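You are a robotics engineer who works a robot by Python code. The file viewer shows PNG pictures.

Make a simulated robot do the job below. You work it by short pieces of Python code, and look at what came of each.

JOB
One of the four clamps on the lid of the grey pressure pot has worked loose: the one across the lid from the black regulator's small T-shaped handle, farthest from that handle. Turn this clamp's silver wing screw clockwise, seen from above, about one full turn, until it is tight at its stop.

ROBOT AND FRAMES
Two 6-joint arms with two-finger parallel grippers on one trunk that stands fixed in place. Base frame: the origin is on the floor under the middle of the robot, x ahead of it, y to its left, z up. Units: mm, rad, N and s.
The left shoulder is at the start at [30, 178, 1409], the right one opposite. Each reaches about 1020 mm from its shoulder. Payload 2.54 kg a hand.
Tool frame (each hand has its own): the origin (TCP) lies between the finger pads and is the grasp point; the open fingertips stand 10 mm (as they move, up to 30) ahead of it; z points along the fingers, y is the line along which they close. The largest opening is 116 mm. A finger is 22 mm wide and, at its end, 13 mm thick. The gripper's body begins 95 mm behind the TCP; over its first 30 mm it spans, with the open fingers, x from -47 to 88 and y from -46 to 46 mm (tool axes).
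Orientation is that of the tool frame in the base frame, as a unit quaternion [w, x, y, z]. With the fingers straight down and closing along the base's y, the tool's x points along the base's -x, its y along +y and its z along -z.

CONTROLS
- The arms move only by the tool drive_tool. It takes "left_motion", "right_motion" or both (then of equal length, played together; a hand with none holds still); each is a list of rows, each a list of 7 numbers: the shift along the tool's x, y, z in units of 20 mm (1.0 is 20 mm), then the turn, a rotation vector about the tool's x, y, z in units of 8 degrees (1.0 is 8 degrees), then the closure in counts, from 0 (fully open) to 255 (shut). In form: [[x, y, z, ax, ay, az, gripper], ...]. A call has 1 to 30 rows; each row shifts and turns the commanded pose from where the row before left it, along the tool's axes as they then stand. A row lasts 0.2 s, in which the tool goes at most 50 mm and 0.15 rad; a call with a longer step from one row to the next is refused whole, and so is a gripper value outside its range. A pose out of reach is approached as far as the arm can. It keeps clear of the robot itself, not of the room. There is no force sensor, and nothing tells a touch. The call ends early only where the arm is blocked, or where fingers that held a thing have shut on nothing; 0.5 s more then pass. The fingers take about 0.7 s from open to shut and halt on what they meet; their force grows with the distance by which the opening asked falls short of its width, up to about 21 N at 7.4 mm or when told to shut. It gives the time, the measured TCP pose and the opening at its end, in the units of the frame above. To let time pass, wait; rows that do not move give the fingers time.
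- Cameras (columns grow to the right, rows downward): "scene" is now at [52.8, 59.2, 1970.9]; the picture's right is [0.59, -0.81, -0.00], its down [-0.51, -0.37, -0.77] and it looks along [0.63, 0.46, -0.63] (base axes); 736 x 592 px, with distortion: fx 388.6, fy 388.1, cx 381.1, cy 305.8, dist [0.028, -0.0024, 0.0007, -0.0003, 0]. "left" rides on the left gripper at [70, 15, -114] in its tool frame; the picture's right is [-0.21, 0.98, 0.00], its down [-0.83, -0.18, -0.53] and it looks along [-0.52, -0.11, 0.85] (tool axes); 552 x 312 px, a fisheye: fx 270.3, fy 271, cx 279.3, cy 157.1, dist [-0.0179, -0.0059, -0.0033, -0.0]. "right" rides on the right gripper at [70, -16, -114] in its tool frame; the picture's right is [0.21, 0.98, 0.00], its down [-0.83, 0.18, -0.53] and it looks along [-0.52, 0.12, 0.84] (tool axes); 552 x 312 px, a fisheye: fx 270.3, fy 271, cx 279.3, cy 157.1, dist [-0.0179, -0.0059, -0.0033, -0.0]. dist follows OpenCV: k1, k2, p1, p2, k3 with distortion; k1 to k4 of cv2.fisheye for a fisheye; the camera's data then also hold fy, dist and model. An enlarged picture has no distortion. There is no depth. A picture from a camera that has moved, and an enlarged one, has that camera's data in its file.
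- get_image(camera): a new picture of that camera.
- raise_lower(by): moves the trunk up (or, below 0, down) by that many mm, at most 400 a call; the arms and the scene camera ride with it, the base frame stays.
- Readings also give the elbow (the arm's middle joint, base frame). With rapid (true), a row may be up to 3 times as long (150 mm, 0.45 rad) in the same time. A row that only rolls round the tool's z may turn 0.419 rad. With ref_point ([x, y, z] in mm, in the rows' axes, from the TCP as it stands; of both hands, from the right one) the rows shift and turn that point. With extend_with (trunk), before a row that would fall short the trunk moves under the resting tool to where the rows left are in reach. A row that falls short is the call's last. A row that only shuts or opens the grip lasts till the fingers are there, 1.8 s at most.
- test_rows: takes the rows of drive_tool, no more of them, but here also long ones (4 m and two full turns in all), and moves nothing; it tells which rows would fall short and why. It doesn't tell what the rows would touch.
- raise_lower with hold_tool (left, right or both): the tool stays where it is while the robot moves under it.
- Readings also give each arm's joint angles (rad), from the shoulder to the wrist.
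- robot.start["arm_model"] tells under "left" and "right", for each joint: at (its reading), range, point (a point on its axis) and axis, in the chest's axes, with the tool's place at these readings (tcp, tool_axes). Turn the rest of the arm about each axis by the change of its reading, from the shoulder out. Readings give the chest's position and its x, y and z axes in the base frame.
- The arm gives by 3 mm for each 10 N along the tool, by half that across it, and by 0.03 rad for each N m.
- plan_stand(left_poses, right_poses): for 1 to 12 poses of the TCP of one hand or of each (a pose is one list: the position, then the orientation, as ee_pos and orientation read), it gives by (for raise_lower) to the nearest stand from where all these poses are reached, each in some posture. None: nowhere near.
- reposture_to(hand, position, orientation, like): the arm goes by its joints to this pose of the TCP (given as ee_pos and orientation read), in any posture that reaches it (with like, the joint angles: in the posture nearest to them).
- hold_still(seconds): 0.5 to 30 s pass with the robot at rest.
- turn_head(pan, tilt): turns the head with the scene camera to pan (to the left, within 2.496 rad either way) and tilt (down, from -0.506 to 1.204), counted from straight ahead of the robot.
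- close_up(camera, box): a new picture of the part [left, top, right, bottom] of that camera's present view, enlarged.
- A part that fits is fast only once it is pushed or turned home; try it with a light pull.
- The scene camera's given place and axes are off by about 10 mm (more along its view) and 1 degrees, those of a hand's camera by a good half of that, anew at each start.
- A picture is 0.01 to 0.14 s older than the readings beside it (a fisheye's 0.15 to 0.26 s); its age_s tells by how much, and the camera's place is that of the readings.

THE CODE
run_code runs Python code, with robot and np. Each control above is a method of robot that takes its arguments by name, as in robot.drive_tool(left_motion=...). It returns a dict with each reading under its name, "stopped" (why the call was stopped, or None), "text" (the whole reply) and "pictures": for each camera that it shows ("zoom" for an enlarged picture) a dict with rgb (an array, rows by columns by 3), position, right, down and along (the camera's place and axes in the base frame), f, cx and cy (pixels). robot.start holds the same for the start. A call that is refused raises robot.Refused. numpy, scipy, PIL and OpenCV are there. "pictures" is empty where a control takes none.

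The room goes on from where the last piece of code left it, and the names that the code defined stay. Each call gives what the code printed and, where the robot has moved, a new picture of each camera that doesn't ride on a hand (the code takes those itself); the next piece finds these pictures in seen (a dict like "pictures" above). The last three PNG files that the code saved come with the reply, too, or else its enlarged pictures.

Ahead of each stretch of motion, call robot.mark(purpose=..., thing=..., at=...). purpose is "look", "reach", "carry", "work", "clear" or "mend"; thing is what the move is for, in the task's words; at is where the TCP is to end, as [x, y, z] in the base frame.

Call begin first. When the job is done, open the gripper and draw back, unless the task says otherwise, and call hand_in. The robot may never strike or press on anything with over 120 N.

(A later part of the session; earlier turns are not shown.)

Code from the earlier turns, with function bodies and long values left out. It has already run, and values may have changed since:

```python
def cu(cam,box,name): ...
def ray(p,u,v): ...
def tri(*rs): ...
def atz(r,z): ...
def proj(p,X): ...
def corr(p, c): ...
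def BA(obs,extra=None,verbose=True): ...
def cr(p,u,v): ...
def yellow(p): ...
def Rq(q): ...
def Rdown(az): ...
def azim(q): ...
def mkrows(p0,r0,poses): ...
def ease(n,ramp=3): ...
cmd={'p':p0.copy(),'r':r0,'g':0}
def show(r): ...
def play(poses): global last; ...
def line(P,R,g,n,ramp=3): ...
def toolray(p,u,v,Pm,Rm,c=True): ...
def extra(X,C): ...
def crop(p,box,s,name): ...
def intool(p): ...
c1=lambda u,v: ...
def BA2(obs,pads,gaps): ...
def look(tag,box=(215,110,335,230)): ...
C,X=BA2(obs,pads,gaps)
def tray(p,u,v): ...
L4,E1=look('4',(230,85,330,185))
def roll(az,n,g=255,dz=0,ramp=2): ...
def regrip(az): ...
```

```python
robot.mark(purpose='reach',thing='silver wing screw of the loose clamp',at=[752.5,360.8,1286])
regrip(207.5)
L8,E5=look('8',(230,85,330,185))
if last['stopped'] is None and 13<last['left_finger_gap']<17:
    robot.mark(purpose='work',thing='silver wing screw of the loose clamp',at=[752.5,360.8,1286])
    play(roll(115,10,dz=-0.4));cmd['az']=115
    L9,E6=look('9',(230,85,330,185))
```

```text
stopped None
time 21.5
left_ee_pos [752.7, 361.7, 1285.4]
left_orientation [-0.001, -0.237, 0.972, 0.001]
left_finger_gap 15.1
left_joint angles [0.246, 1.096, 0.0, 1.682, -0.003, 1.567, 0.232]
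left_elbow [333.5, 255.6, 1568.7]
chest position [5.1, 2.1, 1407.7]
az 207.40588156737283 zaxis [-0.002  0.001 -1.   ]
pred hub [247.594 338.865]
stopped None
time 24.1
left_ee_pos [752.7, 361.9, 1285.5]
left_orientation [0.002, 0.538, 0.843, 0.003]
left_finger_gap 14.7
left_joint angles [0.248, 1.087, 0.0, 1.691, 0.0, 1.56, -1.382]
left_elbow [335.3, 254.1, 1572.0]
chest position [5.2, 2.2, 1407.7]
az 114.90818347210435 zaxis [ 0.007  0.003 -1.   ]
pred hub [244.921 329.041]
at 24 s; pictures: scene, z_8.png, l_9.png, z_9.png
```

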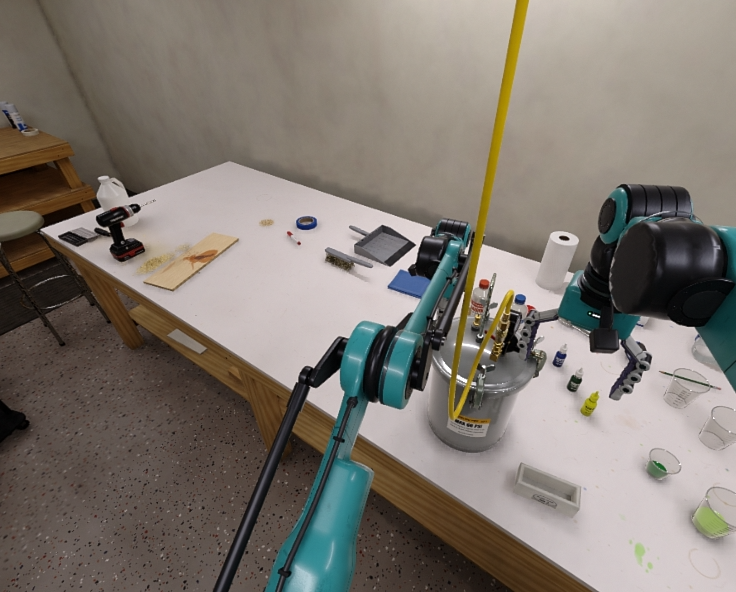

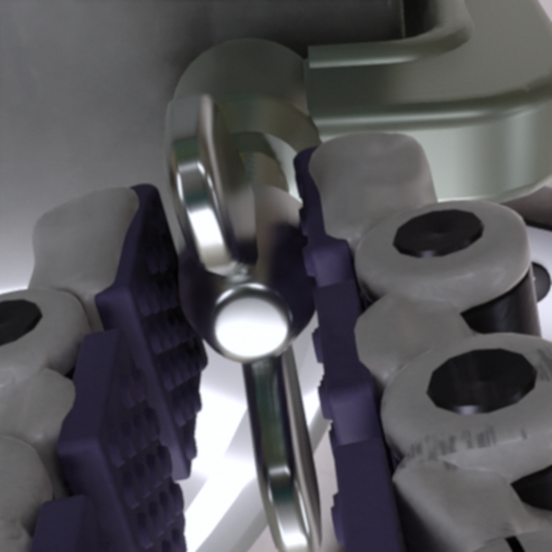

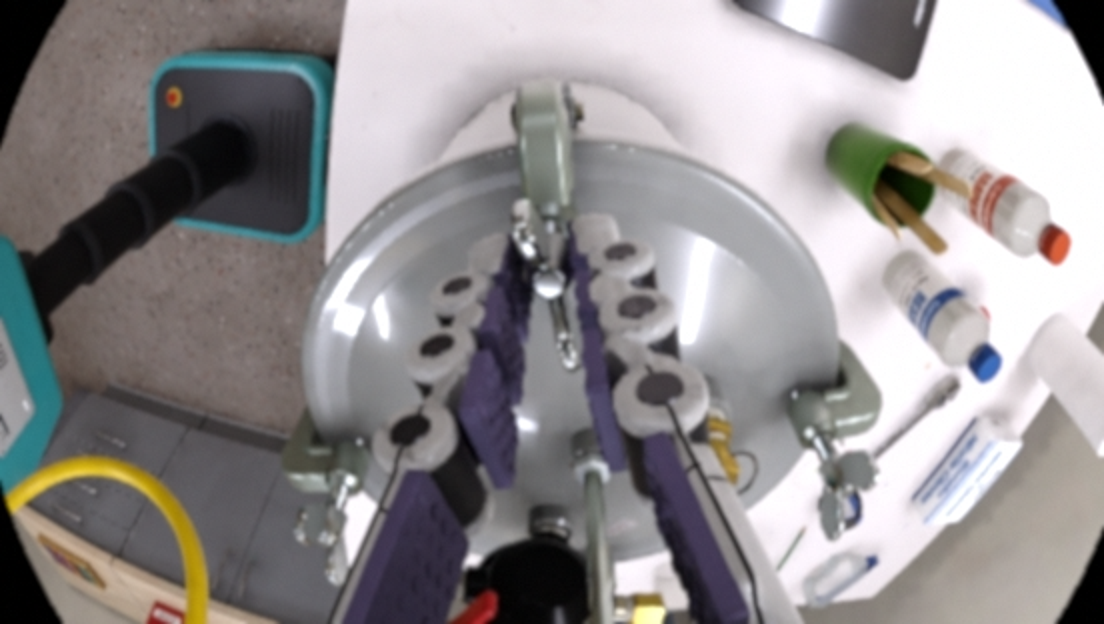

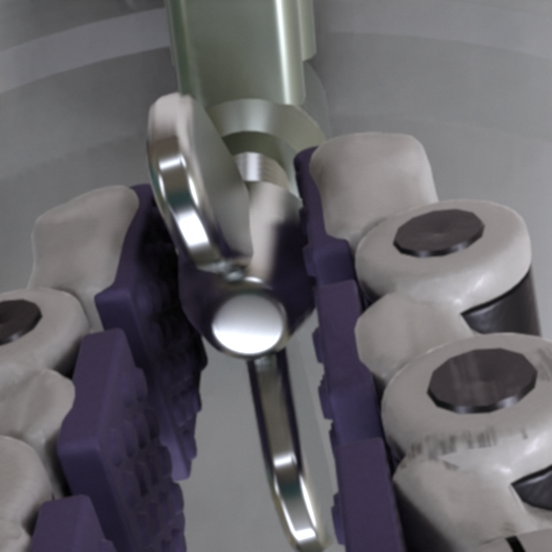

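```python
def wingang(p,a,b,zt=-1):
    a_=atz(tray(p,*a),zt);b_=atz(tray(p,*b),zt);d=a_-b_;return -np.degrees(np.arctan2(d[1],d[0]))
print(wingang(E1,(190,150),(296,531)),wingang(E6,(168,157),(309,538)))
robot.mark(purpose='work',thing='silver wing screw of the loose clamp',at=[752.5,360.8,1286])
play(roll(88,6));cmd['az']=88
L10,E7=look('10',(230,85,330,185))
```

```text
-0.1112815619779043 3.9800645828495824
stopped None
time 25.7
left_ee_pos [752.4, 360.6, 1286.1]
left_orientation [0.002, 0.71, 0.705, -0.001]
left_finger_gap 17.6
left_joint angles [0.25, 1.094, 0.0, 1.681, 0.003, 1.566, -1.827]
left_elbow [335.4, 255.4, 1570.9]
chest position [5.2, 2.3, 1407.7]
az 89.5949112071514 zaxis [ 0.001 -0.004 -1.   ]
pred hub [243.293 329.862]
at 26 s; pictures: scene, l_10.png, z_10.png
```

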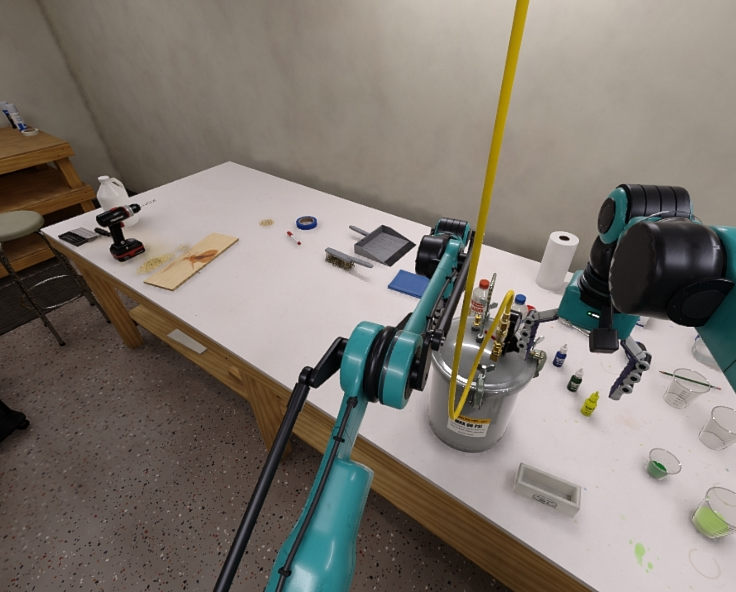

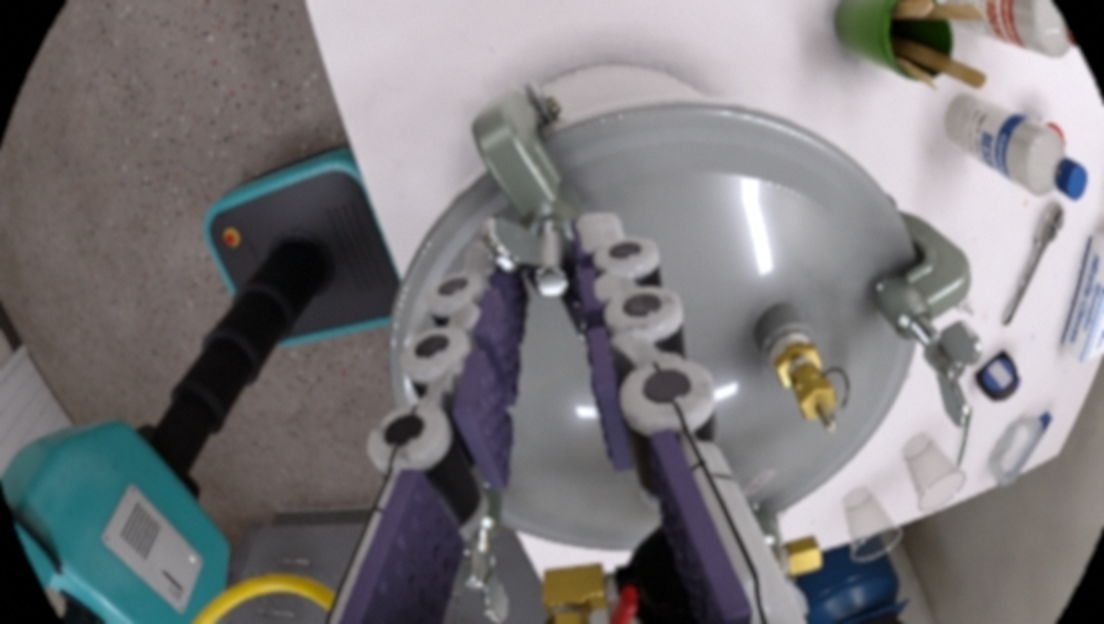

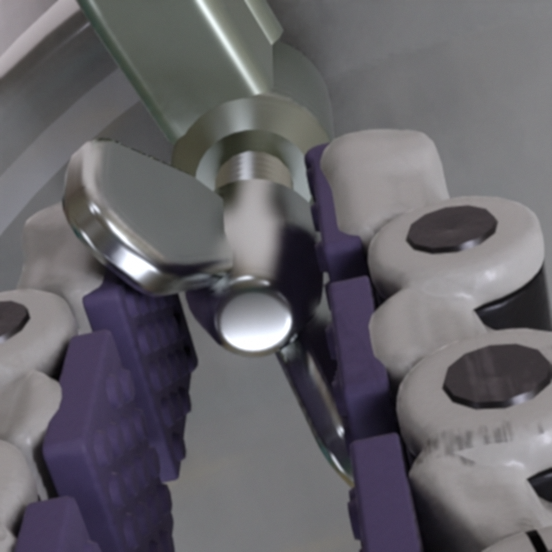

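```python
def nearang(p,a,h):
    d=atz(tray(p,*a),-2)-atz(tray(p,*h),9);return -np.degrees(np.arctan2(d[1],d[0]))
w=[119.6+nearang(E1,(190,150),(250,313)),114.9+nearang(E6,(168,157),(248,319)),89.6+nearang(E7,(80,222),(254,315))]
print(w)
if abs(w[2]-w[1])<4:
    Pc=np.array([715,395,1400.])
    robot.mark(purpose='clear',thing='silver wing screw of the loose clamp',at=Pc.tolist())
    p=cmd['p'];r=cmd['r'];d=Pc-p
    ps=[(p,r,130)]+[(p+np.array([d[0]*a,d[1]*a,d[2]*b]),r,g) for a,b,g in [(0,.09,130),(0,.27,130),(.12,.5,110),(.42,.73,70),(.78,.91,30),(1,1,0)]]
    play(ps)
    L11=robot.get_image(camera='left')['pictures']['left'];L11['cam']='left'
    h=proj(corr(L11,C['left']),X['hub']);print(h)
    F1=cu('left',[int(h[0]-45),int(h[1]-45),int(h[0]+45),int(h[1]+45)],'f1.png');F1['cam']='left'
    F2=cu('scene',[400,260,580,460],'f2.png');F2['cam']='scene'
```

```text
[np.float64(119.16127188416097), np.float64(118.5598976805622), np.float64(120.97639394199153)]
stopped None
time 29.0
left_ee_pos [714.4, 394.0, 1402.6]
left_orientation [0.002, 0.719, 0.695, -0.001]
left_finger_gap 116.1
left_joint angles [0.307, 0.941, 0.0, 1.464, 0.003, 1.564, -1.911]
left_elbow [300.6, 261.4, 1617.0]
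chest position [4.7, 2.1, 1407.7]
az 88.05503021610832 zaxis [ 0.001 -0.004 -1.   ]
[321.049 102.762]
f1.png {'position': array([ 731.8,  463.2, 1516.6]), 'right': array([ 0.969, -0.247,  0.004]), 'down': array([-0.21 , -0.817,  0.536]), 'along': array([-0.129, -0.521, -0.844]), 'f': 1504.7, 'cx': 21.5, 'cy': 607.9, 'age_s': 0.225} (552, 552, 3)
f2.png {'position': array([  55.6,   59.8, 1970.8]), 'right': array([ 0.589, -0.808, -0.001]), 'down': array([-0.513, -0.373, -0.773]), 'along': array([ 0.625,  0.456, -0.634]), 'f': 1147.2, 'cx': 48.5, 'cy': 135.2, 'age_s': 0.094} (589, 736, 3)
at 29 s; pictures: scene, f1.png, f2.png
```

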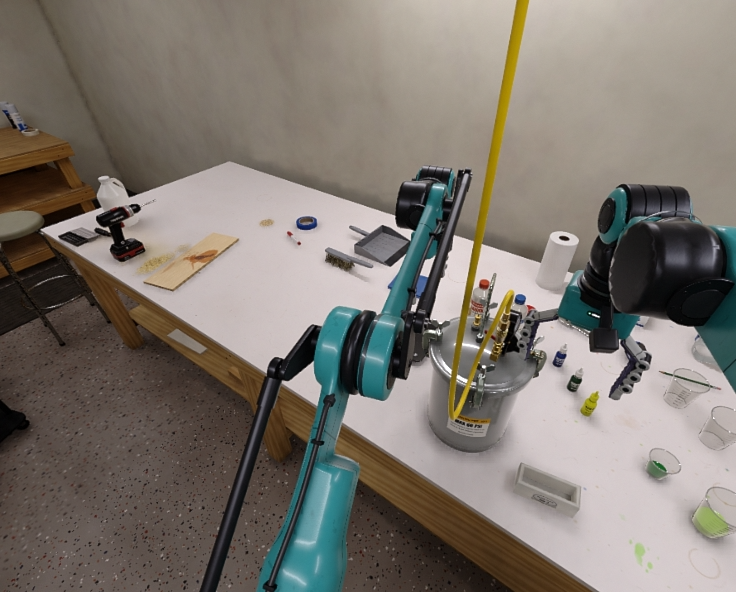

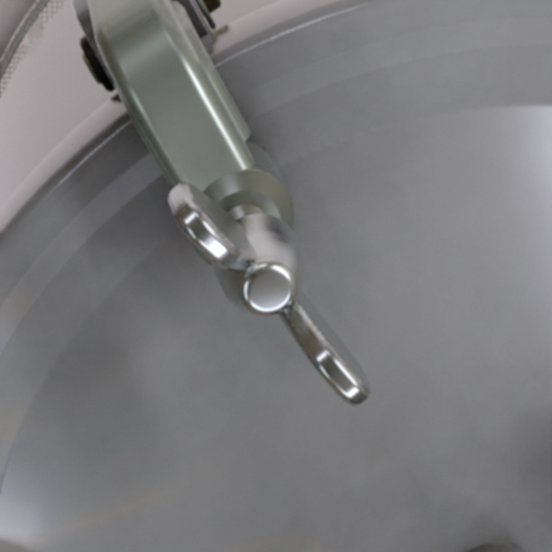

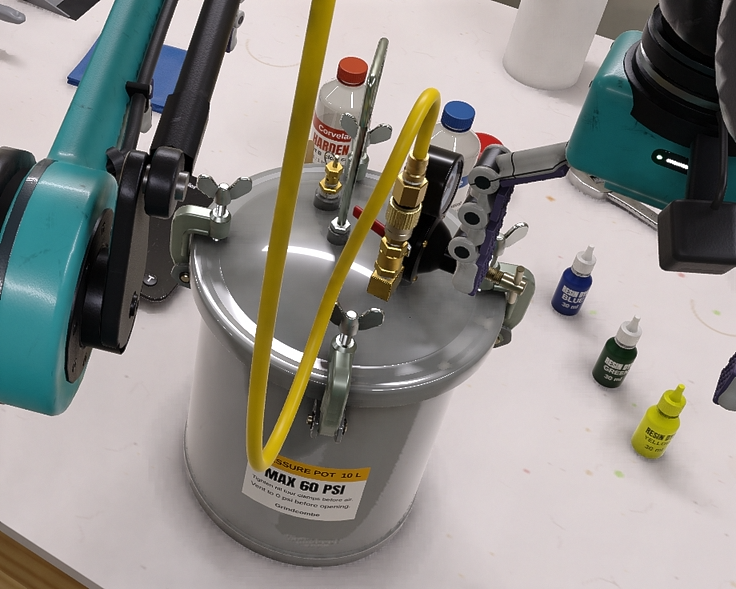

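```python
a_=atz(cr(F1,191,218),1288);b_=atz(cr(F1,352,393),1288);print((a_+b_)/2,np.degrees(np.arctan2(*(a_-b_)[1::-1])))
F3=cu('scene',[410,305,470,365],'f3.png')
```

```text
[ 753.729  363.017 1288.   ] 118.96809957512033
f3.png {'position': array([  55.6,   59.8, 1970.8]), 'right': array([ 0.589, -0.808, -0.001]), 'down': array([-0.513, -0.373, -0.773]), 'along': array([ 0.625,  0.456, -0.634]), 'f': 3812.3, 'cx': -209.1, 'cy': 8.0, 'age_s': 0.094} (589, 736, 3)
at 29 s; pictures: f3.png
```

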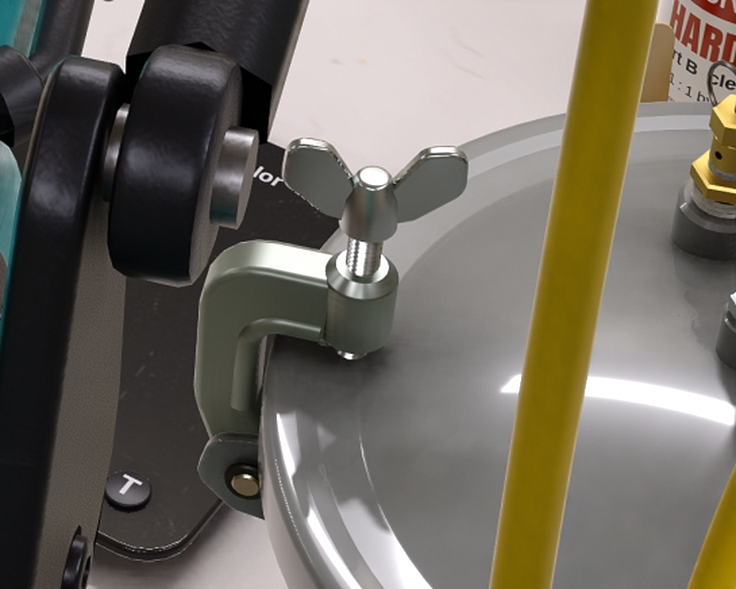

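Request:
hand_in()

```text
Handed in.
```

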